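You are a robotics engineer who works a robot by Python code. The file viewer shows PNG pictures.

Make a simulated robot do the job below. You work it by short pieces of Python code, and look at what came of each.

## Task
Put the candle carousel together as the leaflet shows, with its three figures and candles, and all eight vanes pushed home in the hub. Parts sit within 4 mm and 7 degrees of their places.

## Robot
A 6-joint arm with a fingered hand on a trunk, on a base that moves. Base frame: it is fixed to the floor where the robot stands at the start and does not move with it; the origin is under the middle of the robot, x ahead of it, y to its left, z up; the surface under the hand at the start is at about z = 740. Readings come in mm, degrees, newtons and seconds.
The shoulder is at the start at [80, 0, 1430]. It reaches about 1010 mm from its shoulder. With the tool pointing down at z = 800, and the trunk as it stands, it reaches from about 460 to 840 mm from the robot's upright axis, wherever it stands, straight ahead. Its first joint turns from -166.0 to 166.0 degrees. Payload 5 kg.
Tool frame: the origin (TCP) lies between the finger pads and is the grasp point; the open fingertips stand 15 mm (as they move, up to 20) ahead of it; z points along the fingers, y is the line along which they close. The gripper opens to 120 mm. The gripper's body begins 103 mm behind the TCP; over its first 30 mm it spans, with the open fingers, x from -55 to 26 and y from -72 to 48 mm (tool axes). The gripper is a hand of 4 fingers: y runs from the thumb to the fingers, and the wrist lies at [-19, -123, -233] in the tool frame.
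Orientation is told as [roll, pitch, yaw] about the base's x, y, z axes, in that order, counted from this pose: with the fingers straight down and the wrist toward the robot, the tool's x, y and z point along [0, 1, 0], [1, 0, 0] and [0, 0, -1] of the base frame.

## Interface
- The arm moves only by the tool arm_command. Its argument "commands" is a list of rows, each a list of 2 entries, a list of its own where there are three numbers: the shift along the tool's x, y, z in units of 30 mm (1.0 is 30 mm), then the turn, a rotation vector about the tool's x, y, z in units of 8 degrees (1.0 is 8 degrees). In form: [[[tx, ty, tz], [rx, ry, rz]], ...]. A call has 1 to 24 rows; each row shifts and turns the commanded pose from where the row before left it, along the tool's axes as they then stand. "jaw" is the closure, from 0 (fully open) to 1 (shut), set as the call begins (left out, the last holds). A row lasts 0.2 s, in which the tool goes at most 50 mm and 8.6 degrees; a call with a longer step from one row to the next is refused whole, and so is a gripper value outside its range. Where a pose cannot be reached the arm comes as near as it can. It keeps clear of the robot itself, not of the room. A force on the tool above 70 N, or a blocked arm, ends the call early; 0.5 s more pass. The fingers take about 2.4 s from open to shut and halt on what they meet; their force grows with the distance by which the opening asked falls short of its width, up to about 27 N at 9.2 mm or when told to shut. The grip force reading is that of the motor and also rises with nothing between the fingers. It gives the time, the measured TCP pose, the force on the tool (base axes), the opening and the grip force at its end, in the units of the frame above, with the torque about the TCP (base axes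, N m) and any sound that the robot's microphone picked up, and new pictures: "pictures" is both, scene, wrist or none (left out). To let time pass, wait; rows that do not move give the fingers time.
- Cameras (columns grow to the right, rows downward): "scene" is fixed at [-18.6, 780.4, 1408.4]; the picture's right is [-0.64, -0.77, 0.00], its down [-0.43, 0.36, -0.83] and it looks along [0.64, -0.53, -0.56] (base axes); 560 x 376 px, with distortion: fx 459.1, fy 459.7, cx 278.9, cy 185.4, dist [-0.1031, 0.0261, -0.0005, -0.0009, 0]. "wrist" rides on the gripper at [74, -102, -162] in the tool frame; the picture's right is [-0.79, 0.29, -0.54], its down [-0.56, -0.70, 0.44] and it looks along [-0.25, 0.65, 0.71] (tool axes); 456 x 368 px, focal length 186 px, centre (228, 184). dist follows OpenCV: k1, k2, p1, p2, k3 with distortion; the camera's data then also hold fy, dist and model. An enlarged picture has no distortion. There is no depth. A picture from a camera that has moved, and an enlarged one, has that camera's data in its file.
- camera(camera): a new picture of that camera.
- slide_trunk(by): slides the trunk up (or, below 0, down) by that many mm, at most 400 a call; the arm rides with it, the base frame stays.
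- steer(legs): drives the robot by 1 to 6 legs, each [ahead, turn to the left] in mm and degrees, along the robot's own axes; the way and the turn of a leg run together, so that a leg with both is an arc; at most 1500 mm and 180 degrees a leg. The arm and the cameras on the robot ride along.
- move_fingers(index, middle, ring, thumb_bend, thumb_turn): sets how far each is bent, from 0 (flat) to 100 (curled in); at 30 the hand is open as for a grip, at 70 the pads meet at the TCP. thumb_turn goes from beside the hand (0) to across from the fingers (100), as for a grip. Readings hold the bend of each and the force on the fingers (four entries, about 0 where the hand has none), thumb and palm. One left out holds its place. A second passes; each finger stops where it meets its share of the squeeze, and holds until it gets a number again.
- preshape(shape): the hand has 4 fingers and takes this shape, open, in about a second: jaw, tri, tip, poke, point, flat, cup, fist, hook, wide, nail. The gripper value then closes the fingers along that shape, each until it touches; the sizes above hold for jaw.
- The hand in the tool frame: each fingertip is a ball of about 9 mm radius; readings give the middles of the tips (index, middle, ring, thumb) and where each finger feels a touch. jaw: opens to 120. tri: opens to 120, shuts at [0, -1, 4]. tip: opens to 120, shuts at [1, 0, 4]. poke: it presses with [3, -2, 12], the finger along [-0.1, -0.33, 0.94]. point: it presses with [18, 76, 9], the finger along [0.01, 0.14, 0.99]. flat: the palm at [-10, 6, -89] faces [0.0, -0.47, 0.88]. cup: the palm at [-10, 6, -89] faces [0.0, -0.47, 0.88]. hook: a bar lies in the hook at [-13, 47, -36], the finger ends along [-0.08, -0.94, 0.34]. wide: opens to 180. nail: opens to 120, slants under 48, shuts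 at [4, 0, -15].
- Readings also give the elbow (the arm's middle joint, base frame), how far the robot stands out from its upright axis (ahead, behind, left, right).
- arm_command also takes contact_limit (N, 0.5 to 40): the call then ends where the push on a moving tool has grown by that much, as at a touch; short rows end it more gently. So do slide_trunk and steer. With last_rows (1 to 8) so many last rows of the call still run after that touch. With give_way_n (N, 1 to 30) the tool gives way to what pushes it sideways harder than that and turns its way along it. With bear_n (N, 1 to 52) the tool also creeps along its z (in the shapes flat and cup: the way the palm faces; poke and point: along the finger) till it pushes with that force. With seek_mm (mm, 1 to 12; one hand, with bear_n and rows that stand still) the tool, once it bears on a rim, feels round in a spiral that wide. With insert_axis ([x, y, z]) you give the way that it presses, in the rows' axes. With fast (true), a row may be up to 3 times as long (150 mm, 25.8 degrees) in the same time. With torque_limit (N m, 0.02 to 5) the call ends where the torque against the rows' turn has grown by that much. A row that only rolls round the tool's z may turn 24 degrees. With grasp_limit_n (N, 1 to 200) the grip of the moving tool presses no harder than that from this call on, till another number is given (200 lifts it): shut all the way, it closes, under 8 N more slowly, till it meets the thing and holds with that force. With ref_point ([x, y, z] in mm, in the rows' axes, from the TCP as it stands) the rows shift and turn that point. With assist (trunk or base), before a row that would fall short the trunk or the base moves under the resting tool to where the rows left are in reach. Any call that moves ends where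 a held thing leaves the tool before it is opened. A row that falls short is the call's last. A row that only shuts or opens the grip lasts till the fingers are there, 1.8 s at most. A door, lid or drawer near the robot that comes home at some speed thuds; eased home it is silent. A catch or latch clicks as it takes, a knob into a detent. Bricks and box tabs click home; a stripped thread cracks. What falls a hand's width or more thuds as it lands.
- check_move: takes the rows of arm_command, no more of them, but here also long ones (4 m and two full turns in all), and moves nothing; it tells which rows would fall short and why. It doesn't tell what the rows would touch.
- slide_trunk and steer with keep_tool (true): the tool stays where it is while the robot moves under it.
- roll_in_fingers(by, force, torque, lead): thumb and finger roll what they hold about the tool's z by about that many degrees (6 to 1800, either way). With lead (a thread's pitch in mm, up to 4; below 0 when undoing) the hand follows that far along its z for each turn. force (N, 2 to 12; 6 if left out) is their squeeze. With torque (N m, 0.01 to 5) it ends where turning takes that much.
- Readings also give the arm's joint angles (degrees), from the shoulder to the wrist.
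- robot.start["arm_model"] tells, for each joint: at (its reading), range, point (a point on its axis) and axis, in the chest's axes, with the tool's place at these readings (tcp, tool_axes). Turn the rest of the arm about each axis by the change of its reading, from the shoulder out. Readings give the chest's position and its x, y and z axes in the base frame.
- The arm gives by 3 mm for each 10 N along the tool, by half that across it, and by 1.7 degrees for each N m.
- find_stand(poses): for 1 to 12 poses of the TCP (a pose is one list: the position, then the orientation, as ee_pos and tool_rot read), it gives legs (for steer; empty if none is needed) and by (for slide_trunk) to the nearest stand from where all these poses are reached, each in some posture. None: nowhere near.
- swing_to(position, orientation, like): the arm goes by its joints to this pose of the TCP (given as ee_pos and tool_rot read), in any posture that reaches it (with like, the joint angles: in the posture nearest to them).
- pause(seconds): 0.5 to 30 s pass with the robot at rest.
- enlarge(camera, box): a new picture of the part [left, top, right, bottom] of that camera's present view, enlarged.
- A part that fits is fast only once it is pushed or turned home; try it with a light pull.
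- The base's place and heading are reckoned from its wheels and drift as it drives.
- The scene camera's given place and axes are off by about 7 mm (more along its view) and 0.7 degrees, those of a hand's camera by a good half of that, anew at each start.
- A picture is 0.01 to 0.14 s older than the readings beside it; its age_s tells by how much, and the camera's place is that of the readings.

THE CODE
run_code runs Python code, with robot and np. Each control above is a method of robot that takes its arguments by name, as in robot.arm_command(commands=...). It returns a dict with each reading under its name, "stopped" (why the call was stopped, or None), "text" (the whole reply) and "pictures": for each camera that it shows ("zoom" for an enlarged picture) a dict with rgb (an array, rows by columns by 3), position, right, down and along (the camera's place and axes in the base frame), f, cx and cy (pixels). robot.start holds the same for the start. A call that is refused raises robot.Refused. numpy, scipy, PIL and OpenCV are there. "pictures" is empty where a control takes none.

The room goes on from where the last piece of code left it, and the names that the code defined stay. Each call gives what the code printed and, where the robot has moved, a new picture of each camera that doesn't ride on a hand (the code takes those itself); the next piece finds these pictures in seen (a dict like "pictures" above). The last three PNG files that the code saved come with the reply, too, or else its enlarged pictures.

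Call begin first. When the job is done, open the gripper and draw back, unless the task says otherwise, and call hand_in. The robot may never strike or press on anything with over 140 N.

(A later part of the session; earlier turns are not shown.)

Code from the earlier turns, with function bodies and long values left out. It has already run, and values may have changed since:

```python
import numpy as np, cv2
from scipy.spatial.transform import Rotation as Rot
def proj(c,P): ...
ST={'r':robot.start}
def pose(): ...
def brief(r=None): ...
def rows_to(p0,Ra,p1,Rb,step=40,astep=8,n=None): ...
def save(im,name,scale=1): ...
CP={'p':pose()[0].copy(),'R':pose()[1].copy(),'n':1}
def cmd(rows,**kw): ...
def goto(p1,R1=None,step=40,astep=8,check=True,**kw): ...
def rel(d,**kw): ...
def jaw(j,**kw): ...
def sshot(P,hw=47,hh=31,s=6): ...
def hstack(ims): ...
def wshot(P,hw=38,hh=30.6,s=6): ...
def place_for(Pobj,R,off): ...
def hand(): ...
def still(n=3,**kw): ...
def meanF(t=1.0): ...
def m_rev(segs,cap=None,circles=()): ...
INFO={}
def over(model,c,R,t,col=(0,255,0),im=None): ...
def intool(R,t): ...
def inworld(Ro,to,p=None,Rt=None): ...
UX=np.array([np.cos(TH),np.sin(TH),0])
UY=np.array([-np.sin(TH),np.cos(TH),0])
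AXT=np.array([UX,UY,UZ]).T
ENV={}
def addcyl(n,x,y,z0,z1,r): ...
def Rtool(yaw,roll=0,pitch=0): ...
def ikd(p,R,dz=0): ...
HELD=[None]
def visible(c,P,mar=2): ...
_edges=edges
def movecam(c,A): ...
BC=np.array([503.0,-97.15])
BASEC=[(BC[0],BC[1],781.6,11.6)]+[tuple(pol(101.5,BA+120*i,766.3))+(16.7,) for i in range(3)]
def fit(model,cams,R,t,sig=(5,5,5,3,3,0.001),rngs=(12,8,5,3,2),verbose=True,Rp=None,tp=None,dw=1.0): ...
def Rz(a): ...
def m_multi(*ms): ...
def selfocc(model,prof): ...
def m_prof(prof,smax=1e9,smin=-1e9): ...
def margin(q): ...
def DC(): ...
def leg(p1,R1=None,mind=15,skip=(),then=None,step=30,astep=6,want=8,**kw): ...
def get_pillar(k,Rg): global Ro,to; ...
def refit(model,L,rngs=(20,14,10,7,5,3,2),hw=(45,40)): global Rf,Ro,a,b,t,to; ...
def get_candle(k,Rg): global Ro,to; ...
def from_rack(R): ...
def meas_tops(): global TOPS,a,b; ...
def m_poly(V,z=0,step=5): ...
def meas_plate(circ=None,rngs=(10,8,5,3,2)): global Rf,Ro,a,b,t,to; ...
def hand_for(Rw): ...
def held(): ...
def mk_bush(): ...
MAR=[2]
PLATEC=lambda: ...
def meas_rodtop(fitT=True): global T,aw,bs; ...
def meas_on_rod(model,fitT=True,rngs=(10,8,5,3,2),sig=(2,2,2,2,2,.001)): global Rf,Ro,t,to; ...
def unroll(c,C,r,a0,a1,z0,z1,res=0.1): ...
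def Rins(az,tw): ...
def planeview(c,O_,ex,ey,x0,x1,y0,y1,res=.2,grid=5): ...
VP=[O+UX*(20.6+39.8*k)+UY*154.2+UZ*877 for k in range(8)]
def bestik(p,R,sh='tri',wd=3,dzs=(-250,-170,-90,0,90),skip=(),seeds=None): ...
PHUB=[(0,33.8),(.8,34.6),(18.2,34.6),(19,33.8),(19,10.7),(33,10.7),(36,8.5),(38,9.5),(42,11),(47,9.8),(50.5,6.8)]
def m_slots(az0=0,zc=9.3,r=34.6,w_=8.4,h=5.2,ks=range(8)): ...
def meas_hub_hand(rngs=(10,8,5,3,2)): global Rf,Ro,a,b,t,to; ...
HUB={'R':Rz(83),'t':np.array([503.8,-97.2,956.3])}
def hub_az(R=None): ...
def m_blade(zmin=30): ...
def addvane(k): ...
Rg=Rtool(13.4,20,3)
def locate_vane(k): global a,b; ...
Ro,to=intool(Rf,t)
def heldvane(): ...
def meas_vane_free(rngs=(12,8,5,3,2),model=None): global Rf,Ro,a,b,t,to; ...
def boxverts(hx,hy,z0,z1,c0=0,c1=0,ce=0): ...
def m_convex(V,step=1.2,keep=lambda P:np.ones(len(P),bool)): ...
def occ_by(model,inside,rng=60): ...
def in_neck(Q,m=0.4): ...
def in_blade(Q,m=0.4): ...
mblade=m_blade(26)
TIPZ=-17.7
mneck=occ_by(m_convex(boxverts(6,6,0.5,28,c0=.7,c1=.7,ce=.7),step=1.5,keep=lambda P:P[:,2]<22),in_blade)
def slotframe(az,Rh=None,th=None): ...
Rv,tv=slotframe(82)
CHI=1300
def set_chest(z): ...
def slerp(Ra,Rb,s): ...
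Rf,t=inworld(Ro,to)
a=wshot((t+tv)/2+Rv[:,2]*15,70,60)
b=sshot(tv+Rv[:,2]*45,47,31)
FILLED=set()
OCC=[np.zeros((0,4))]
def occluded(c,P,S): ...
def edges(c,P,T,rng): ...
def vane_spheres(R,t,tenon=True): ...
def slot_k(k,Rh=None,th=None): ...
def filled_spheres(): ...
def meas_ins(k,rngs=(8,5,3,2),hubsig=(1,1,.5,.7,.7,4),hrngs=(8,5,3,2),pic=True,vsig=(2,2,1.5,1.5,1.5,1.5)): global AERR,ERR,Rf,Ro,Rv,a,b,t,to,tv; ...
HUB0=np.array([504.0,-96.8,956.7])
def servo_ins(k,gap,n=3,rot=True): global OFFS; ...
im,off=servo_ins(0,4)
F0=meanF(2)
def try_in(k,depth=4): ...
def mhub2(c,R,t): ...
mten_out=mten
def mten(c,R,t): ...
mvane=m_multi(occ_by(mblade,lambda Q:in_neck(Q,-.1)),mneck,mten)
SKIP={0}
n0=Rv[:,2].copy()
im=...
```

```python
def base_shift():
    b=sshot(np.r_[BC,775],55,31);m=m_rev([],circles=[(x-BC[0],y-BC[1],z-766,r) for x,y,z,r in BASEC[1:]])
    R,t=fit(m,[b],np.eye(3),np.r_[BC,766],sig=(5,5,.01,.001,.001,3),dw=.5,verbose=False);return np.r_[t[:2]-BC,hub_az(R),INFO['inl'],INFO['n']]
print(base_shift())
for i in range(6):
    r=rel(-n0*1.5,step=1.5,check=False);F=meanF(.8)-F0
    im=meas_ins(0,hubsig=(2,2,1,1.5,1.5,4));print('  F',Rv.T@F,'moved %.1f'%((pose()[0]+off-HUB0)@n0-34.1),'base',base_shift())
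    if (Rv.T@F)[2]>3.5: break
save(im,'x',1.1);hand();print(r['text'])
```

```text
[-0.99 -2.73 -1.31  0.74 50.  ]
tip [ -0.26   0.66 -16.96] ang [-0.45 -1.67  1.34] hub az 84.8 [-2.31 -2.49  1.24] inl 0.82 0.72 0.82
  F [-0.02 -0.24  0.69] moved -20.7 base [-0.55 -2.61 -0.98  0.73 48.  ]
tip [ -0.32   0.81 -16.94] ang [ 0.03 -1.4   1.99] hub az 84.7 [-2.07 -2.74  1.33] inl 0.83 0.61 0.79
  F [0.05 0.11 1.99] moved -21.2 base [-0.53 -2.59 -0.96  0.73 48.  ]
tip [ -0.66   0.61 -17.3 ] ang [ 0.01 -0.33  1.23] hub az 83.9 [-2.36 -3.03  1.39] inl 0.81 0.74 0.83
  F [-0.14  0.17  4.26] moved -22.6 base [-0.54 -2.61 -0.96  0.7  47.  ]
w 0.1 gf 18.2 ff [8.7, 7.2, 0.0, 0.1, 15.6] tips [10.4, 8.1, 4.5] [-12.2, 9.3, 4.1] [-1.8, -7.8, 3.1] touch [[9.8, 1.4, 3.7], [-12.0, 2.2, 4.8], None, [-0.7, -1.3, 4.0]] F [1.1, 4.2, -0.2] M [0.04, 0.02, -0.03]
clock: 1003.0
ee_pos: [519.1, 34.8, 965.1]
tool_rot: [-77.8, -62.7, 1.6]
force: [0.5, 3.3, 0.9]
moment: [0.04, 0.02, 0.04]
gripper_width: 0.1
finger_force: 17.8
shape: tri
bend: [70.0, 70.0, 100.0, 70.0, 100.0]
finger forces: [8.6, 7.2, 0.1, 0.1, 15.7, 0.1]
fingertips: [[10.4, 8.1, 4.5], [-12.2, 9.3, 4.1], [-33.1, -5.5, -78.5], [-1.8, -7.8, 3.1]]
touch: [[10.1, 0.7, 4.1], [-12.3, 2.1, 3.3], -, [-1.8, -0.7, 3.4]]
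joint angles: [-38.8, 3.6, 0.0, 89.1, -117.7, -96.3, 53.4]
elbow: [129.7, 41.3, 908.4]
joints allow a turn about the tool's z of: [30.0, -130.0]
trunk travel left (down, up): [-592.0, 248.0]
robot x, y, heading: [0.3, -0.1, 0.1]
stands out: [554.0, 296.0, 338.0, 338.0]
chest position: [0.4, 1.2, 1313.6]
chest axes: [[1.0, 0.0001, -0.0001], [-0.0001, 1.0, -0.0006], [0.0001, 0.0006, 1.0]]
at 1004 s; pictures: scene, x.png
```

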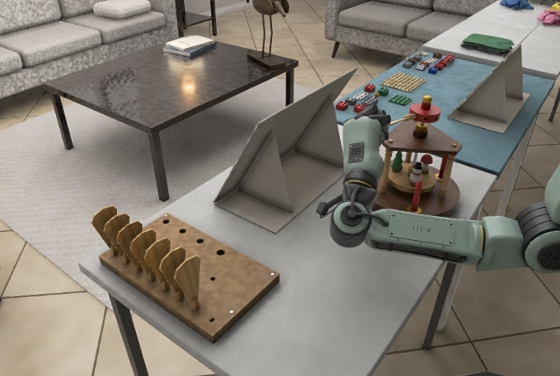

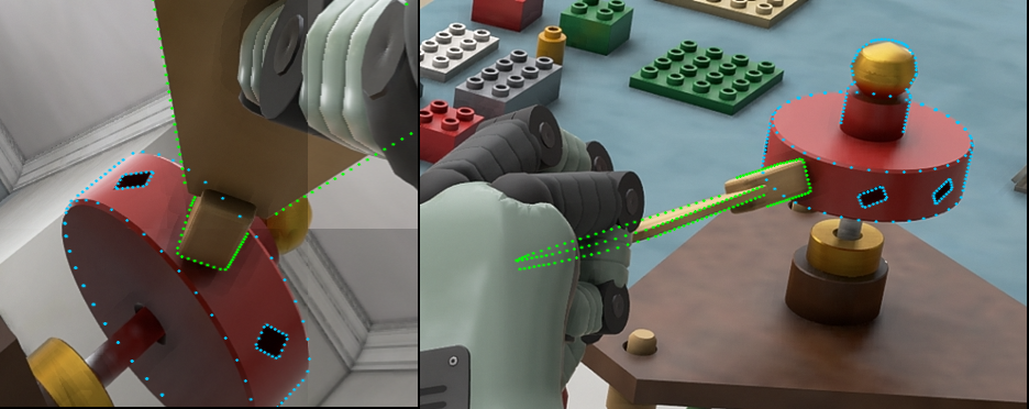

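```python
for i in range(5):
    r=rel(n0*2.2,step=1.2,contact_limit=3,check=False);F=meanF(.8)-F0
    im=meas_ins(0,hubsig=(2,2,1,1.5,1.5,4));print('  F',Rv.T@F,'moved %.1f'%((pose()[0]+off-HUB0)@n0-34.1))
    if (Rv.T@F)[2]<-1.5 or ERR[2]>-14: break
save(im,'x',1.1)
```

```text
tip [ -1.31   0.48 -18.31] ang [ 0.19 -1.21  0.96] hub az 83.5 [-2.06 -2.86  1.46] inl 0.86 0.69 0.91
  F [-0.07 -0.09  2.5 ] moved -22.2
tip [ -0.77   0.62 -17.19] ang [0.51 0.49 1.43] hub az 83.3 [-1.66 -2.37  1.39] inl 0.82 0.72 0.84
  F [-0.29  0.08  0.85] moved -21.9
tip [ -0.58   0.63 -16.66] ang [0.21 0.44 1.87] hub az 83.2 [-0.67 -0.73  1.04] inl 0.85 0.69 0.84
  F [-0.35 -0.17  0.07] moved -18.9
tip [ -0.79   0.86 -15.3 ] ang [0.99 1.14 3.13] hub az 82.7 [-0.11  0.14  0.79] inl 0.84 0.68 0.87
  F [-0.16 -0.4   0.15] moved -16.6
tip [ -0.56   0.06 -13.52] ang [-1.11  0.09  3.78] hub az 83.0 [-0.31 -0.13  0.64] inl 0.80 0.66 0.72
  F [-0.28 -0.17  0.13] moved -14.6
at 1012 s; pictures: scene, x.png
```

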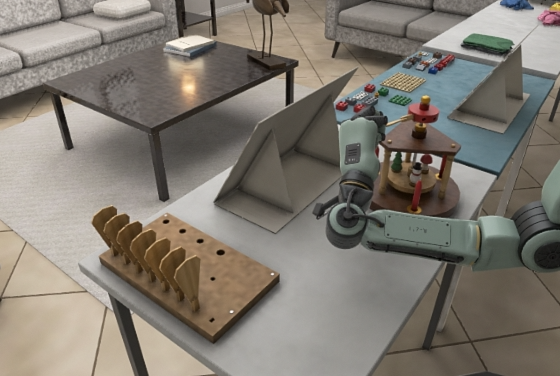

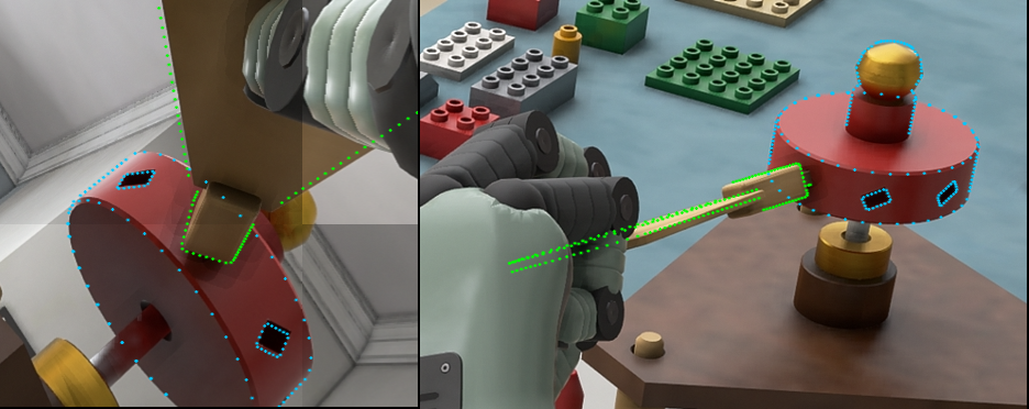

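```python
r=rel(-n0*6,step=1.2,check=False,contact_limit=3)
for i in range(8):
    r=rel(-n0*1.2,step=1.2,check=False);F=meanF(.8)-F0
    im=meas_ins(0,hubsig=(2,2,1,1.5,1.5,4),vsig=(2,2,2,1,1,1));print('  F',Rv.T@F,'moved %.1f'%((pose()[0]+off-HUB0)@n0-34.1),'base',base_shift())
    if (Rv.T@F)[2]>6 or (HUB['t']-HUB0)@n0<-6: break
u,v=proj(b,tv).astype(int);u2,v2=proj(a,tv).astype(int)
save(hstack([a['rgb'][v2-90:v2+70,u2-80:u2+80],b['rgb'][v-70:v+90,u-100:u+60]]),'x',3)
```

```text
tip [  1.45  -1.89 -15.66] ang [-0.5  -0.03  3.88] hub az 83.4 [-1.26 -1.54  1.19] inl 0.83 0.69 0.66
  F [0.05 0.07 0.5 ] moved -20.9 base [-1.23 -2.64 -1.4   0.71 49.  ]
tip [ -0.06   0.37 -16.45] ang [-0.01 -0.35  0.36] hub az 83.4 [-1.7  -2.31  1.32] inl 0.82 0.74 0.87
  F [-0.44  0.21  0.5 ] moved -21.9 base [-0.96 -2.8  -1.25  0.7  50.  ]
tip [ -3.24  -2.59 -19.21] ang [ 0.08 -0.32 -0.89] hub az 83.7 [-2.   -2.94  1.49] inl 0.85 0.61 0.72
  F [-0.15  0.19  1.34] moved -22.2 base [-0.59 -2.65 -0.99  0.73 48.  ]
tip [ -3.46   0.43 -19.68] ang [ 1.25  0.98 -1.86] hub az 83.5 [-2.14 -3.05  1.51] inl 0.86 0.59 0.63
  F [-0.18  0.28  2.88] moved -23.4 base [-0.56 -2.68 -0.98  0.69 48.  ]
tip [ -3.53   0.57 -19.83] ang [ 1.25  0.84 -2.14] hub az 83.3 [-2.98 -3.66  1.54] inl 0.80 0.68 0.62
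  F [-0.09  0.18  4.69] moved -23.1 base [-0.45 -2.86 -0.89  0.68 47.  ]
tip [ -0.56   0.7  -16.88] ang [1.11 0.11 0.59] hub az 83.0 [-3.12 -4.05  1.71] inl 0.84 0.69 0.84
  F [0.12 0.3  4.54] moved -23.1 base [-0.35 -3.22 -0.75  0.72 50.  ]
tip [ -0.46   0.72 -16.87] ang [ 1.06 -0.1   1.18] hub az 82.9 [-3.07 -4.41  1.73] inl 0.81 0.65 0.85
  F [0.19 0.27 4.9 ] moved -25.1 base [-0.37 -3.66 -0.71  0.7  47.  ]
tip [ -4.37   0.21 -21.75] ang [ 0.97 -1.36  0.61] hub az 83.2 [-3.8  -5.41  2.07] inl 0.81 0.57 0.83
  F [0.07 0.24 4.71] moved -26.3 base [ 0.13 -4.87 -0.21  0.63 46.  ]
at 1023 s; pictures: scene, x.png
```

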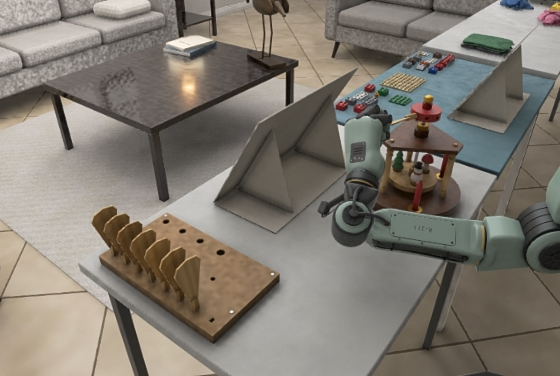

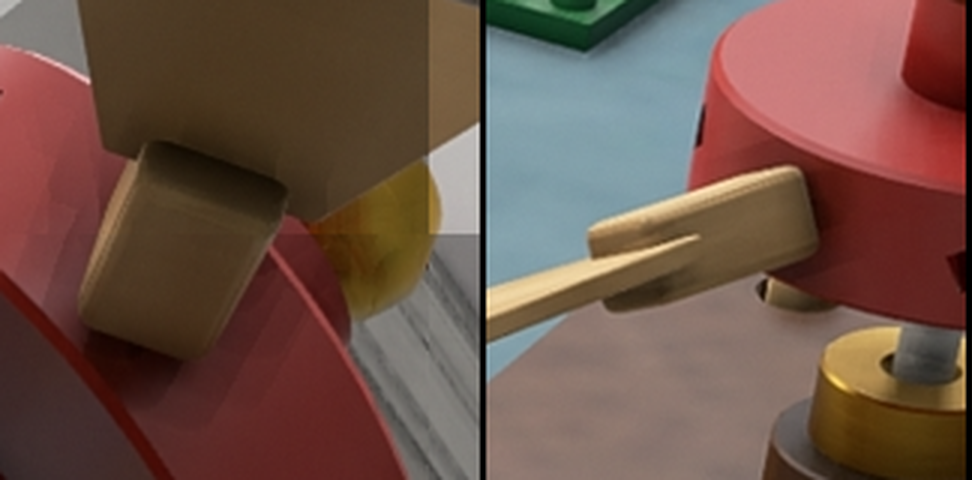

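```python
def ease(n0,f=1.3):
    for i in range(6):
        F=meanF(.6)-F0
        if F@n0<f: break
        rel(n0*1.1,step=1.1,check=False)
    return F@n0
print(ease(n0,2.0))
jaw(0.82);hand();HELD[0]=None
r=rel(n0*45,step=5,contact_limit=3);print(r['stopped']);meanF(1)
FILLED={0};SKIP=set()
def meas_hub(verb=True,azsig=6,rngs=(10,8,5,3,2)):
    "hub and the vanes in it, by the scene camera"
    global b
    b=sshot(HUB['t'],75,42);OCC[0]=filled_spheres()
    HUB['R'],HUB['t']=fit(mhub2,[b],HUB['R'],HUB['t'],sig=(2,2,.3,.7,.7,azsig),dw=.4,verbose=False,rngs=rngs,Rp=Rz(hub_az()),tp=np.r_[HUB['t'][:2],956.8]);OCC[0]=np.zeros((0,4))
    if verb:print('hub',HUB['t'],'az %.1f'%hub_az(),'lean',HUB['R'][:2,2]*57.3,'inl %.2f'%INFO['inl'])
    im=over(mhub2,b,HUB['R'],HUB['t'],col=(0,200,255))
    for k in FILLED:
        Rk,tk=slot_k(k);over(mvane,b,Rk,tk+Rk[:,2]*0.8,im=im)
    return im
HUB['t']=np.array([503.5,-99,956.8]);HUB['R']=Rz(hub_az())
save(meas_hub(),'x')
```

```text
1.083297113835505
w 23.9 gf 0.1 ff [0.0, 0.0, 0.0, 0.0, 0.0] tips [10.8, 20.0, 3.9] [-11.9, 19.5, 4.7] [0.0, -21.9, 3.6] touch None F [0.2, 0.1, 0.7] M [-0.02, 0.02, 0.04]
None
hub [ 503.85 -100.72  956.99] az 80.0 lean [0.37 1.93] inl 0.70
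at 1032 s; pictures: scene, x.png
```

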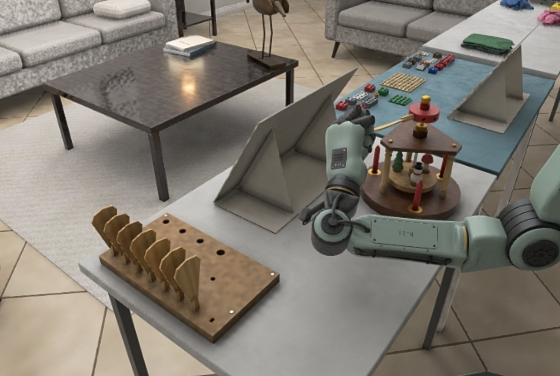

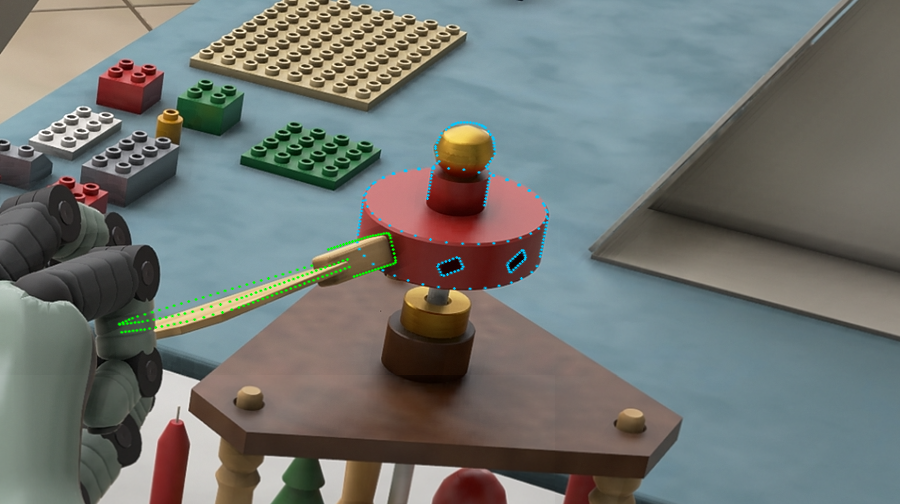

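```python
addcyl('rotor',503.5,-99.5,945,985,156)
def to_above_hub(yaw):
    n=np.array([np.cos(np.radians(82)),np.sin(np.radians(82)),0])
    Rn=CP['R'].copy();Rd_=Rtool(yaw,0,0)
    if CP['R'][2,2]>-0.7:
        leg(np.r_[HUB['t'][:2],965]+n*235+[-15,0,0],Rn,want=3,skip=['rotor'])
        leg([450,260,980],slerp(Rg,Rn,.5),want=3)
        leg([460,230,1020],Rtool(25,5,0))
    leg([500,100,1075],Rd_)
    leg(np.r_[HUB['t'][:2],1060],Rd_,then=(np.r_[HUB['t'][:2],998],Rd_))
for dz in(100,160,220):
    p=np.r_[HUB['t'][:2],998];print(dz,[round(margin(ikd(p,Rtool(y),dz)[0])) for y in(50,35,0,-30,-45,-60)],[round(margin(ikd(p+[0,0,60],Rtool(y),dz)[0])) for y in(50,35,0,-30,-45,-60)])
to_above_hub(35);jaw(0.68);brief();print(ST['r']['chest position'])
def meas_hub2(azsig=6):
    "hub by both cameras, from above"
    global a,b
    a=wshot(HUB['t']+[0,0,10],60,55);b=sshot(HUB['t'],75,42);OCC[0]=filled_spheres()
    HUB['R'],HUB['t']=fit(mhub2,[b],HUB['R'],HUB['t'],sig=(2,2,.3,.7,.7,azsig),dw=.4,verbose=False,rngs=(10,8,5,3,2));i1=INFO['inl']
    Rw,tw=fit(mhub2,[a],HUB['R'],HUB['t'],sig=(2,2,1,.2,.2,1),dw=.4,verbose=False,rngs=(12,8,5,3,2));OCC[0]=np.zeros((0,4))
    print('hub',HUB['t'],'az %.1f'%hub_az(),'lean',HUB['R'][:2,2]*57.3,'inl %.2f'%i1,'by wrist',tw,'%.2f'%INFO['inl'])
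    return Rw,tw,hstack([over(mhub2,a,Rw,tw),over(mhub2,b,HUB['R'],HUB['t'])])
Rw,tw,im=meas_hub2();save(im,'x',.7)
```

```text
100 [0, 3, 14, 12, 10, 4] [0, 0, 2, 2, 0, 0]
160 [5, 12, 13, 11, 13, 13] [0, 3, 14, 12, 10, 4]
220 [13, 17, 9, 8, 9, 12] [5, 12, 13, 11, 13, 13]
trunk 110 chest 1422.8
trunk 70 chest 1491.1
trunk 35 chest 1525.6
t 1047.1 pos [505.7, -100.0, 1058.7] rot [0.2, 0.0, 34.8] F [-1.1, 0.8, -0.9] M [0.03, -0.04, -0.01] w 39.3 gf 0.1 stop None snd None
[-0.5, -0.9, 1525.4]
hub [ 503.72 -100.88  957.1 ] az 79.4 lean [0.56 2.75] inl 0.84 by wrist [ 502.72 -102.73  957.45] 0.73
at 1047 s; pictures: scene, x.png
```

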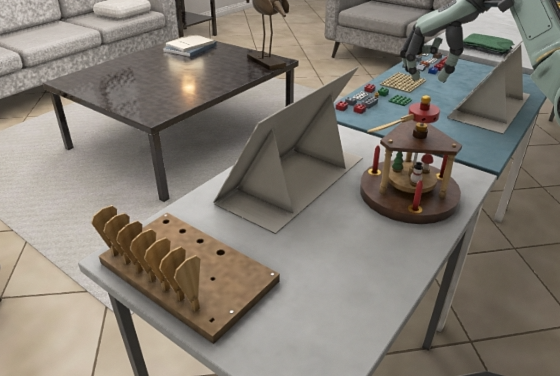

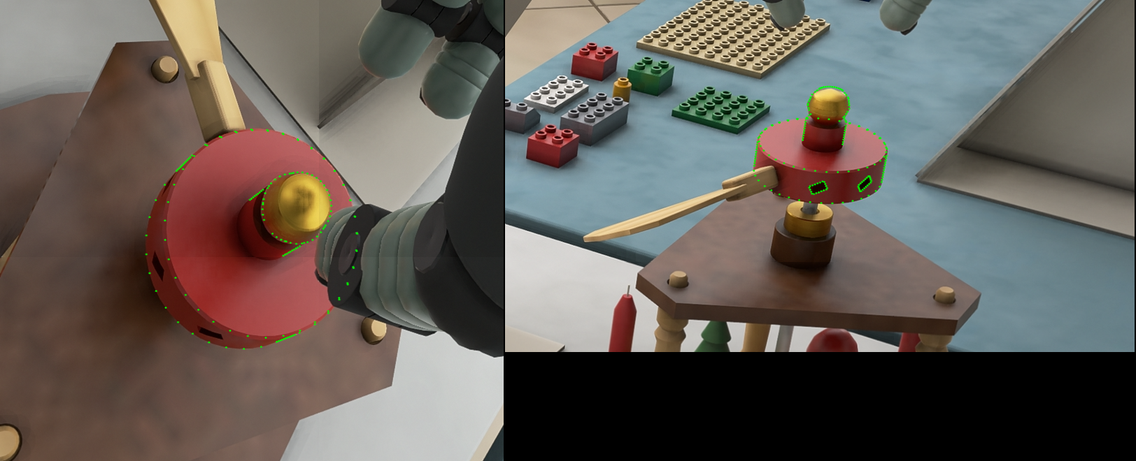

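```python
def turn_hub(ang,knob):
    "pinch the knob and turn by ang about the upright"
    R=CP['R'].copy();o=np.array([0,0.5,4.])
    goto(place_for(np.r_[knob[:2],1020],R,o),R,step=10)
    r=goto(place_for(np.r_[knob[:2],994.5],R,o),R,step=3,contact_limit=2.5)
    if r['stopped']:
        F=meanF(.6);print('stop going down',F,pose()[0]);hand()
        if np.linalg.norm(F)>1: raise RuntimeError('touch')
        goto(place_for(np.r_[knob[:2],994.5],R,o),R,step=3,contact_limit=3)
    jaw(0.74);jaw(1,grasp_limit_n=6);still(2);hand()
    c=CP['p']+R@o;n=int(np.ceil(abs(ang)/5));rows=[];p0,Ra=CP['p'].copy(),R
    for i in range(1,n+1):
        Rb=Rz(ang*i/n)@R;p1=c-Rb@o;rows+=rows_to(p0,Ra,p1,Rb,n=1);p0,Ra=p1,Rb
    ck=robot.check_move(commands=rows)['text']
    if 'every row' not in ck: jaw(0.68);raise RuntimeError(ck)
    r=cmd(rows,contact_limit=6);print('turned',r['stopped'],r['tool_rot'],meanF(.6));hand()
    jaw(0.68);rel([0,0,60],step=8,contact_limit=3)
    HUB['R']=Rz(ang)@HUB['R']
kn=(HUB['t']+tw)/2+HUB['R'][:,2]*38
turn_hub(82-(hub_az()+90),kn)
Rw,tw,im=meas_hub2();save(im,'x',.7)
```

```text
w 14.2 gf 5.9 ff [2.8, 2.9, 0.0, 0.0, 5.2] tips [12.7, 13.1, 5.1] [-11.4, 15.5, 4.6] [0.4, -18.2, 3.3] touch [[7.2, 9.9, 4.2], [-7.7, 10.1, 4.0], None, [0.5, -9.7, 3.0]] F [0.4, 0.1, 0.3] M [0.0, 0.02, 0.0]
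turned None [0.1, 0.0, -52.6] [ 0.56 -0.62  0.14]
w 14.7 gf 5.8 ff [3.3, 3.2, 0.0, 0.1, 5.2] tips [12.7, 13.1, 5.1] [-11.3, 15.8, 3.5] [0.4, -18.2, 3.3] touch [[6.8, 9.2, 5.0], [-7.9, 10.2, 3.1], None, [-0.7, -9.8, 2.9]] F [0.3, -0.2, 0.1] M [0.0, -0.02, -0.02]
hub [502.78 -99.76 957.21] az -9.2 lean [ 2.18 -0.03] inl 0.81 by wrist [502.83 -97.88 958.07] 0.65
at 1063 s; pictures: scene, x.png
```

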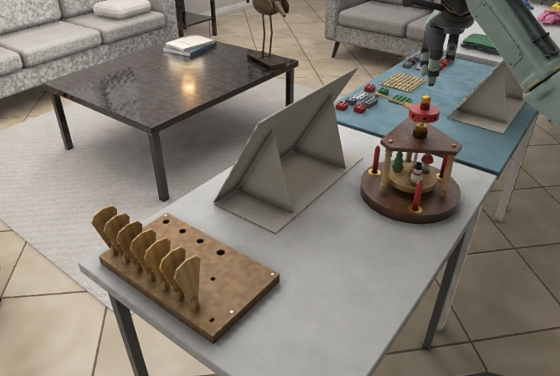

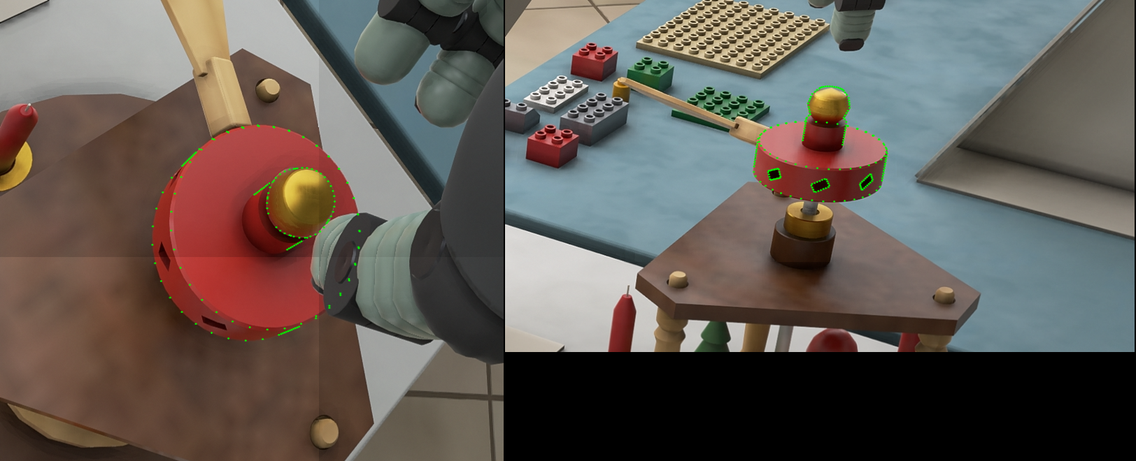

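```python
def get_vane(k,side=+1.0):
    global Ro,to,Rf,t,a,b
    sk=['v%d'%i for i in range(8)]
    if CP['p'][1]<150:
        leg([500,60,1085],Rtool(0,5));
    jaw(0.88)
    leg([500,330,1040],Rg)
    Pg=VP[k]-[0,0,14];pg=place_for(Pg,Rg,[0,0,4])
    leg((pg+[500,330,0])/2*[1,1,0]+[0,0,1010],Rg)
    leg(pg+[0,0,90],Rg,then=(pg,Rg),skip=sk)
    leg(pg+[0,0,42],Rg,skip=sk,want=3);meanF(.5)
    top,im0=locate_vane(k)
    if INFO['inl']<0.5 or np.abs((top-VP[k])@AXT).max()>6: save(im0,'x');raise RuntimeError('poor fit')
    d=(top-VP[k])@AXT;Pg=Pg+UX*(0.8*d[0]+side)+UY*d[1]*.8;pg=place_for(Pg,Rg,[0,0,4])
    goto(pg+[0,0,24],Rg,step=6)
    r=goto(pg,Rg,step=2.5,contact_limit=2.5)
    if r['stopped']:
        F=meanF(.6);print('stop going down',pose()[0]-pg,F);hand()
        if pose()[0][2]-pg[2]>3:
            if np.linalg.norm(F)>1: save(hstack([wshot(Pg)['rgb'],sshot(Pg,28,31)['rgb']]),'x');raise RuntimeError('touch')
            goto(pg,Rg,step=2.5,contact_limit=3)
    jaw(1,grasp_limit_n=18);still(3);hand()
    p0=pose()[0]
    r=rel([0,0,12],step=3,contact_limit=6);assert not r['stopped']
    r=rel([0,0,25],step=5,contact_limit=6);assert not r['stopped']
    ENV.pop('v%d'%k,None)
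    Ro,to=Rot.from_rotvec([3.4,160.4,7],degrees=True).as_matrix(),np.array([-35.5,-5.8,99.]);HELD[0]=heldvane()
    leg(CP['p']+[0,0,100],mind=8,step=20,skip=sk)
    leg([500,380,1010],Rg,step=25)
    leg([450,270,970],Rg,step=25);meanF(.5)
    Rf,t=inworld(Ro,to);a=wshot(t+Rf[:,2]*45,55,50);b=sshot(t+Rf[:,2]*45,30,45)
    Rf,t=fit(mblade,[a,b],Rf,t,sig=(5,5,3,4,4,4),dw=.5,rngs=(24,16,12,8,5),verbose=False);Ro,to=intool(Rf,t)
    meas_vane_free(model=mvane);hand();HELD[0]=heldvane()
    return hstack([im0,over(mvane,a,Rf,t),over(mvane,b,Rf,t)])
save(get_vane(7),'x',.6)
```

```text
trunk -280 chest 1248.1
top by scene [-1.53  0.58 -0.07] 0.71 by wrist [ 0.96 -0.47  0.17] 0.77
w 0.1 gf 17.0 ff [9.9, 6.7, 0.0, 0.0, 17.3] tips [10.6, 8.0, 5.0] [-12.4, 7.8, 4.6] [-0.1, -9.5, 3.5] touch [[10.1, 1.3, 4.3], [-11.7, 1.1, 2.9], None, [0.5, -1.8, 4.2]] F [-1.3, 0.4, 0.9] M [-0.01, -0.01, -0.05]
Traceback (most recent call last):
  File "code141", line 36, in <module>
    save(get_vane(7),'x',.6)
         ~~~~~~~~^^^
  File "code141", line 30, in get_vane
    leg([500,380,1010],Rg,step=25)
    ~~~^^^^^^^^^^^^^^^^^^^^^^^^^^^
  File "code63", line 26, in leg
    if m<1 or c[0][0]<mind: raise RuntimeError('no way: margin %.1f %s dz %d'%(m,c,dz))
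                            ^^^^^^^^^^^^^^^^^^^^^^^^^^^^^^^^^^^^^^^^^^^^^^^^^^^^^^^^^^^
RuntimeError: no way: margin 17.2 [(10, 'v6'), (12, 'v5'), (25, 'v4')] dz 110
at 1089 s; pictures: scene, 2568_zoom.png, 2569_zoom.png, 2570_zoom.png
```

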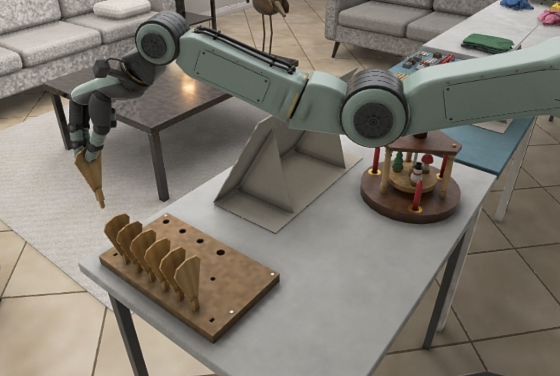

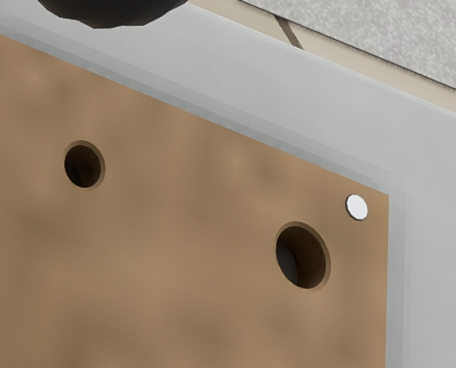

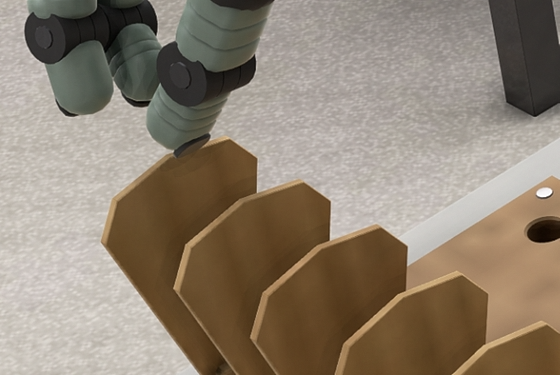

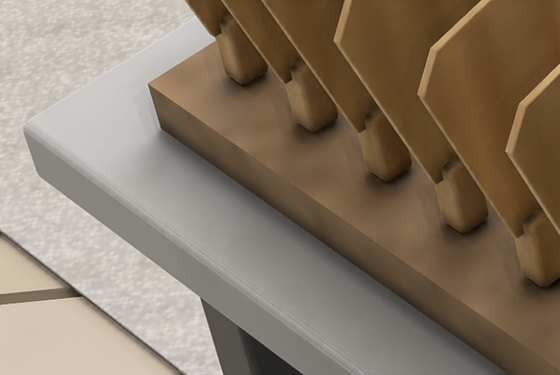

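```python
def carry_vane():
    global Ro,to,Rf,t,a,b
    leg(CP['p']-UY*75+[0,0,15],Rg,mind=8,step=20)
    leg([500,380,1015],Rg,step=25)
    leg([450,270,970],Rg,step=25);meanF(.5)
    Rf,t=inworld(Ro,to);a=wshot(t+Rf[:,2]*45,55,50);b=sshot(t+Rf[:,2]*45,30,45)
    Rf,t=fit(mblade,[a,b],Rf,t,sig=(5,5,3,4,4,4),dw=.5,rngs=(24,16,12,8,5),verbose=False);Ro,to=intool(Rf,t)
    meas_vane_free(model=mvane);hand();HELD[0]=heldvane()
    return hstack([over(mvane,a,Rf,t),over(mvane,b,Rf,t)])
def get_vane(k,side=+1.0):
    global Ro,to,Rf,t,a,b
    sk=['v%d'%i for i in range(8)]
    if CP['p'][1]<150: leg([500,60,1085],Rtool(0,5))
    jaw(0.88)
    leg([500,330,1040],Rg)
    Pg=VP[k]-[0,0,14];pg=place_for(Pg,Rg,[0,0,4])
    leg((pg+[500,330,0])/2*[1,1,0]+[0,0,1010],Rg)
    leg(pg+[0,0,90],Rg,then=(pg,Rg),skip=sk)
    leg(pg+[0,0,42],Rg,skip=sk,want=3);meanF(.5)
    top,im0=locate_vane(k)
    if INFO['inl']<0.5 or np.abs((top-VP[k])@AXT).max()>6: save(im0,'x');raise RuntimeError('poor fit')
    d=(top-VP[k])@AXT;Pg=Pg+UX*(0.8*d[0]+side)+UY*d[1]*.8;pg=place_for(Pg,Rg,[0,0,4])
    goto(pg+[0,0,24],Rg,step=6)
    r=goto(pg,Rg,step=2.5,contact_limit=2.5)
    if r['stopped']:
        F=meanF(.6);print('stop going down',pose()[0]-pg,F);hand()
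        if pose()[0][2]-pg[2]>3:
            if np.linalg.norm(F)>1: save(hstack([wshot(Pg)['rgb'],sshot(Pg,28,31)['rgb']]),'x');raise RuntimeError('touch')
            goto(pg,Rg,step=2.5,contact_limit=3)
    jaw(1,grasp_limit_n=18);still(3);hand()
    r=rel([0,0,12],step=3,contact_limit=6);assert not r['stopped']
    r=rel([0,0,25],step=5,contact_limit=6);assert not r['stopped']
    ENV.pop('v%d'%k,None)
    Ro,to=Rot.from_rotvec([3.4,160.4,7],degrees=True).as_matrix(),np.array([-35.5,-5.8,99.]);HELD[0]=heldvane()
    leg(CP['p']+[0,0,100],mind=8,step=20,skip=sk)
    return carry_vane()
save(carry_vane(),'y',.6)
def meas_ins(k,rngs=(8,5,3,2),hubsig=(1.5,1.5,.4,1.5,1.5,4),hrngs=(8,5,3,2),pic=True,vsig=(2,2,1.5,1.5,1.5,1.5),verb=True):
    "vane in the frame of slot k: tip offset (along the slot's long side, short side, outward) and turn errors"
    global a,b,Rf,t,Ro,to,Rv,tv,ERR,AERR,Q3
    Rf,t=inworld(Ro,to);Rv,tv=slot_k(k)
    a=wshot(tv+Rv[:,2]*28,66,56);b=sshot(tv+Rv[:,2]*40,46,31)
    OCC[0]=np.vstack([vane_spheres(Rf,t),filled_spheres()])
    HUB['R'],HUB['t']=fit(mhub2,[b],HUB['R'],HUB['t'],sig=hubsig,dw=.4,verbose=False,rngs=hrngs,Rp=Rz(hub_az()),tp=HUB0);i1=INFO['inl']
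    Rw,tw=fit(mhub2,[a],HUB['R'],HUB['t'],sig=(1.5,1.5,1.5,.3,.3,.6),dw=.4,verbose=False,rngs=(10,7,5,3,2));i2=INFO['inl']
    dR=Rw@HUB['R'].T;a=movecam(a,(dR,tw,HUB['t']));A=a['A']
    OCC[0]=filled_spheres()
    Rf,t=A[0].T@Rf,A[0].T@(t-A[1])+A[2]
    Rf,t=fit(mvane,[a,b],Rf,t,sig=vsig,dw=.4,verbose=False,rngs=rngs);i3=INFO['inl']
    if i3>0.7: Ro,to=intool(A[0]@Rf,A[0]@(t-A[2])+A[1])
    loc=m_multi(mneck,mten);Rl,tl=fit(loc,[a,b],Rf,t,sig=(.6,.6,.6,.2,.2,.2),dw=.6,verbose=False,rngs=(4,3,2));t=tl
    OCC[0]=np.zeros((0,4));Rv,tv=slot_k(k);Q3=(i1,i2,i3)
    ERR=Rv.T@(t+Rf[:,2]*TIPZ-tv);AERR=Rot.from_matrix(Rv.T@Rf).as_rotvec(degrees=True)
    if verb: print('tip',ERR.round(1),'ang',AERR.round(1),'az %.1f'%(hub_az()+45*k),(HUB['t']-HUB0).round(1),'inl %.2f %.2f %.2f'%Q3)
    if not pic: return
    ia=over(mhub2,a,HUB['R'],HUB['t'],col=(0,200,255),im=over(mvane,a,Rf,t));ib=over(mhub2,b,HUB['R'],HUB['t'],col=(0,200,255),im=over(mvane,b,Rf,t))
    u,v=proj(a,tv).astype(int);return hstack([ia[max(0,v-220):v+150,max(0,u-190):u+190],ib])
def bring(k):
    global HUB0,F0
    meas_hub();HUB0=np.r_[HUB['t'][:2],956.9]
    Rv,tv=slot_k(k);Ri=Rv@Ro.T;pi_=tv-Ri@to
    leg([450,260,960],slerp(Rg,Ri,.25));set_chest(CHI+15)
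    leg([450,260,960],slerp(Rg,Ri,.5),want=3)
    leg(pi_+Rv[:,2]*125+[-20,0,0],Ri,want=3,skip=['rotor'])
    leg(pi_+Rv[:,2]*48,Ri,want=3,step=10,skip=['rotor'],contact_limit=3);F0=meanF(2)
    return meas_ins(k,rngs=(14,10,8,5,3,2))
im=bring(2);im,off=servo_ins(2,4);save(im,'x',1.1)
```

```text
trunk 110 chest 1357.0
inl 0.80 [-33.44  -7.19  97.93] [  6.45 159.25   6.42]
w 0.1 gf 17.0 ff [9.6, 6.6, 0.0, 0.0, 16.3] tips [10.4, 5.9, 5.0] [-12.4, 7.8, 4.6] [-0.3, -9.0, 3.6] touch [[10.6, -0.3, 3.8], [-13.0, 1.2, 3.2], None, [0.2, -1.9, 3.8]] F [-0.1, 0.2, -0.7] M [0.0, 0.0, 0.0]
hub [ 503.73 -100.97  956.89] az -9.2 lean [0.86 0.09] inl 0.81
tip [ 2.9  1.2 27.6] ang [ 0.2 -1.3 -0.7] az 80.8 [-0.6  0.7  0. ] inl 0.81 0.69 0.66
tip [-3.4  2.3  6.3] ang [1.2 1.2 0.4] az 80.8 [-0.5  0.8  0. ] inl 0.84 0.84 0.62
tip [-0.7  2.5  6.4] ang [ 0.1 -0.5  0.4] az 80.8 [-0.5  0.7  0. ] inl 0.83 0.83 0.61
tip [-1.1  2.5  6.2] ang [ 0.1 -0.9 -1.2] az 80.9 [-0.4  0.7  0. ] inl 0.82 0.86 0.58
at 1114 s; pictures: scene, y.png, x.png
```

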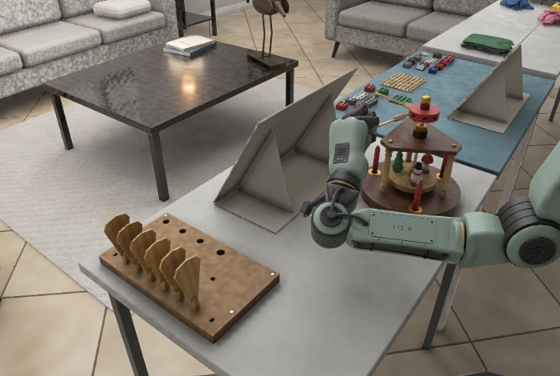

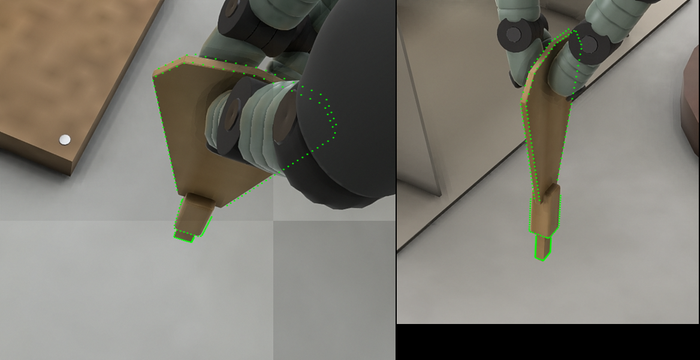

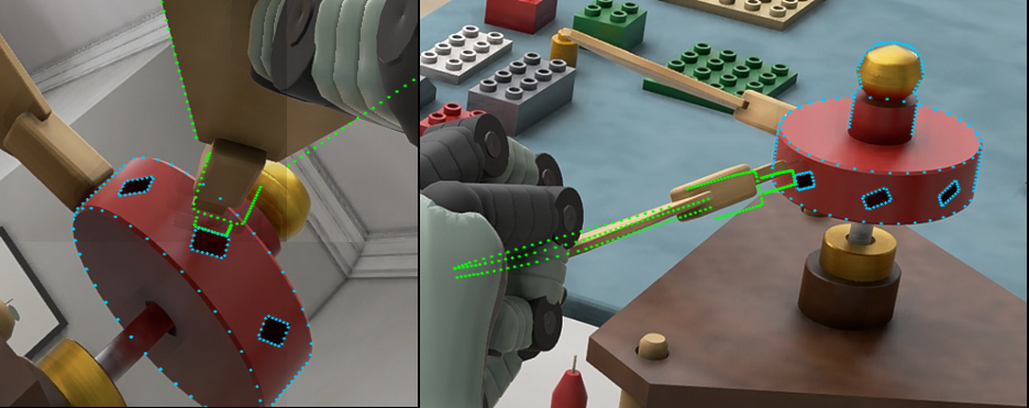

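```python
def gradmap(c):
    if 'gr' not in c:
        im=cv2.GaussianBlur(np.sqrt(c['rgb'].astype(np.float32)+8)*22,(0,0),1.3)
        c['gr']=(cv2.Sobel(im,cv2.CV_32F,1,0)/8,cv2.Sobel(im,cv2.CV_32F,0,1)/8)
    return c['gr']
def swing_search(model,cams,R,t,rx=7,ry=4,dzs=(-1.5,0,1.5),pz=103):
    "best turn of the held vane about the pinch, by edge strength"
    D=[]
    for c in cams:
        P,T=model(c,R,t);W=P@R.T+t;k=visible(c,W,MAR[0])&~occluded(c,W,OCC[0]);P,T=P[k],T[k]
        uv=proj(c,P@R.T+t);tv_=proj(c,(P+.2*T)@R.T+t)-uv;tv_/=np.linalg.norm(tv_,axis=1)[:,None]+1e-9
        D.append((c,P,np.c_[-tv_[:,1],tv_[:,0]],np.where(P[:,2]<24,1.,.5),gradmap(c)))
    piv=np.array([0,0,pz]);best=(-1,)
    for ax in np.arange(-rx,rx+.01,.3):
        for ay in np.arange(-ry,ry+.01,.3):
            dR=Rot.from_rotvec([ax,ay,0],degrees=True).as_matrix();R1=R@dR
            for dz in dzs:
                t1=t+R@piv-R1@piv+R[:,2]*dz;s=0
                for c,P,n,w_,(gx,gy) in D:
                    uv=proj(c,P@R1.T+t1);u=np.clip(uv[:,0].round().astype(int),0,gx.shape[1]-1);v=np.clip(uv[:,1].round().astype(int),0,gx.shape[0]-1)
                    s+=(np.minimum(np.linalg.norm(gx[v,u]*n[:,:1]+gy[v,u]*n[:,1:],axis=1),12)*w_).sum()
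                if s>best[0]: best=(s,R1,t1,(round(ax,1),round(ay,1),dz))
    return best[1:]
def meas_ins(k,rngs=(6,4,3,2),hubsig=(1.5,1.5,.4,1.5,1.5,4),hrngs=(8,5,3,2),pic=True,vsig=(2,2,1.5,1.5,1.5,1.5),verb=True,search=(3,2)):
    "vane in the frame of slot k: tip offset (along the slot's long side, short side, outward) and turn errors"
    global a,b,Rf,t,Ro,to,Rv,tv,ERR,AERR,Q3
    Rf,t=inworld(Ro,to);Rv,tv=slot_k(k)
    a=wshot(tv+Rv[:,2]*28,66,56);b=sshot(tv+Rv[:,2]*40,46,31)
    OCC[0]=np.vstack([vane_spheres(Rf,t),filled_spheres()])
    HUB['R'],HUB['t']=fit(mhub2,[b],HUB['R'],HUB['t'],sig=hubsig,dw=.4,verbose=False,rngs=hrngs,Rp=Rz(hub_az()),tp=HUB0);i1=INFO['inl']
    Rw,tw=fit(mhub2,[a],HUB['R'],HUB['t'],sig=(1.5,1.5,1.5,.3,.3,.6),dw=.4,verbose=False,rngs=(10,7,5,3,2));i2=INFO['inl']
    dR=Rw@HUB['R'].T;a=movecam(a,(dR,tw,HUB['t']));A=a['A']
    OCC[0]=filled_spheres()
    Rf,t=A[0].T@Rf,A[0].T@(t-A[1])+A[2]
    Rf,t,sw=swing_search(mvane,[a,b],Rf,t,*search)
    Rf,t=fit(mvane,[a,b],Rf,t,sig=vsig,dw=.4,verbose=False,rngs=rngs);i3=INFO['inl']
    if i3>0.7: Ro,to=intool(A[0]@Rf,A[0]@(t-A[2])+A[1])
    loc=m_multi(mneck,mten);Rl,tl=fit(loc,[a,b],Rf,t,sig=(.6,.6,.6,.2,.2,.2),dw=.6,verbose=False,rngs=(4,3,2));t=tl
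    OCC[0]=np.zeros((0,4));Rv,tv=slot_k(k);Q3=(i1,i2,i3)
    ERR=Rv.T@(t+Rf[:,2]*TIPZ-tv);AERR=Rot.from_matrix(Rv.T@Rf).as_rotvec(degrees=True)
    if verb: print('tip',ERR.round(1),'ang',AERR.round(1),'az %.1f'%(hub_az()+45*k),(HUB['t']-HUB0).round(1),'inl %.2f %.2f %.2f'%Q3,'sw',[float(x) for x in sw])
    if not pic: return
    ia=over(mhub2,a,HUB['R'],HUB['t'],col=(0,200,255),im=over(mvane,a,Rf,t));ib=over(mhub2,b,HUB['R'],HUB['t'],col=(0,200,255),im=over(mvane,b,Rf,t))
    u,v=proj(a,tv).astype(int);return hstack([ia[max(0,v-220):v+150,max(0,u-190):u+190],ib])
meas_ins(2,search=(7,4))
im,off=servo_ins(2,4);save(im,'x',1.1)
```

```text
tip [-3.2  6.6  6.6] ang [3.1 0.8 1. ] az 80.9 [-0.4  0.7  0. ] inl 0.81 0.83 0.82 sw [2.0, 0.8, 1.5]
tip [-0.7 -0.8 12.2] ang [0.2 0.5 2. ] az 80.9 [-0.4  0.7  0.1] inl 0.82 0.82 0.71 sw [0.9, 0.1, -1.5]
tip [-0.  -0.9  5. ] ang [-0.   0.5 -0.7] az 80.9 [-0.4  0.7  0. ] inl 0.81 0.68 0.79 sw [0.6, 1.3, 1.5]
tip [ 1.4 -1.   4.1] ang [ 0.1 -0.8 -0.5] az 80.9 [-0.5  0.8  0. ] inl 0.83 0.73 0.80 sw [0.3, -2.0, 0.0]
at 1118 s; pictures: scene, x.png
```

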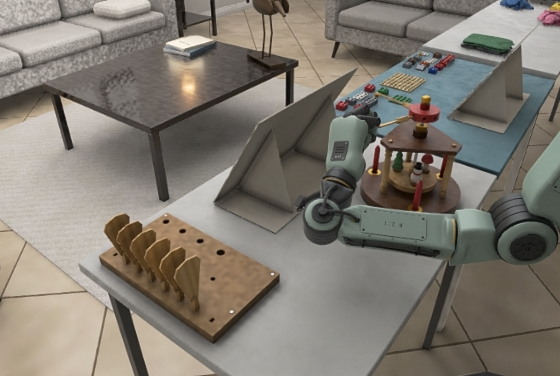

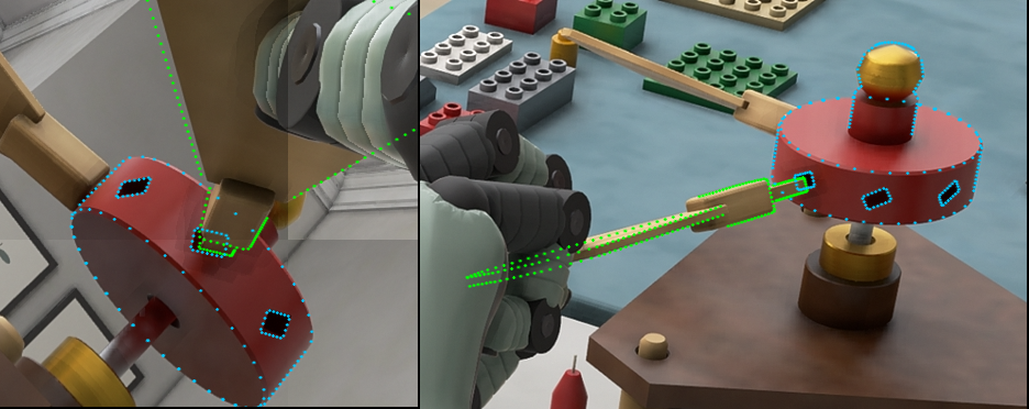

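```python
for i in range(4):
    meanF(1.5);im=meas_ins(2);print(to,Rot.from_matrix(Ro).as_rotvec(degrees=True))
hand();save(im,'x',1.1)
```

```text
tip [ 1.2 -1.1  4.2] ang [-0.2 -0.4 -1.3] az 80.9 [-0.5  0.8  0. ] inl 0.83 0.79 0.80 sw [-0.0, -0.2, 0.0]
[-33.44   0.06  97.32] [ 11.19 159.99   1.91]
tip [ 0.5 -0.6  4.1] ang [-0.1 -0.3 -1. ] az 80.9 [-0.4  0.7  0. ] inl 0.83 0.82 0.80 sw [0.3, 0.4, 0.0]
[-32.93   0.42  97.71] [ 11.54 160.07   1.81]
tip [ 0.  -0.4  4.2] ang [-0.1 -0.2 -1. ] az 80.9 [-0.4  0.7  0. ] inl 0.82 0.82 0.83 sw [-0.0, 0.4, 0.0]
[-32.31   0.54  97.86] [ 11.63 160.23   1.86]
tip [-1.6  0.4  4.5] ang [ 0.3  0.4 -0.5] az 80.9 [-0.4  0.7  0. ] inl 0.83 0.80 0.82 sw [0.3, 1.0, 0.0]
[-30.78   1.03  97.99] [ 12.45 160.68   1.46]
w 0.1 gf 17.6 ff [10.4, 7.0, 0.0, 0.0, 17.5] tips [11.8, 5.5, 4.0] [-9.9, 7.6, 4.0] [1.4, -10.4, 3.6] touch [[10.8, -0.5, 3.5], [-11.2, 1.7, 4.0], None, [2.1, -2.9, 4.1]] F [-1.0, -0.7, -0.5] M [0.0, 0.01, 0.04]
at 1124 s; pictures: scene, x.png
```

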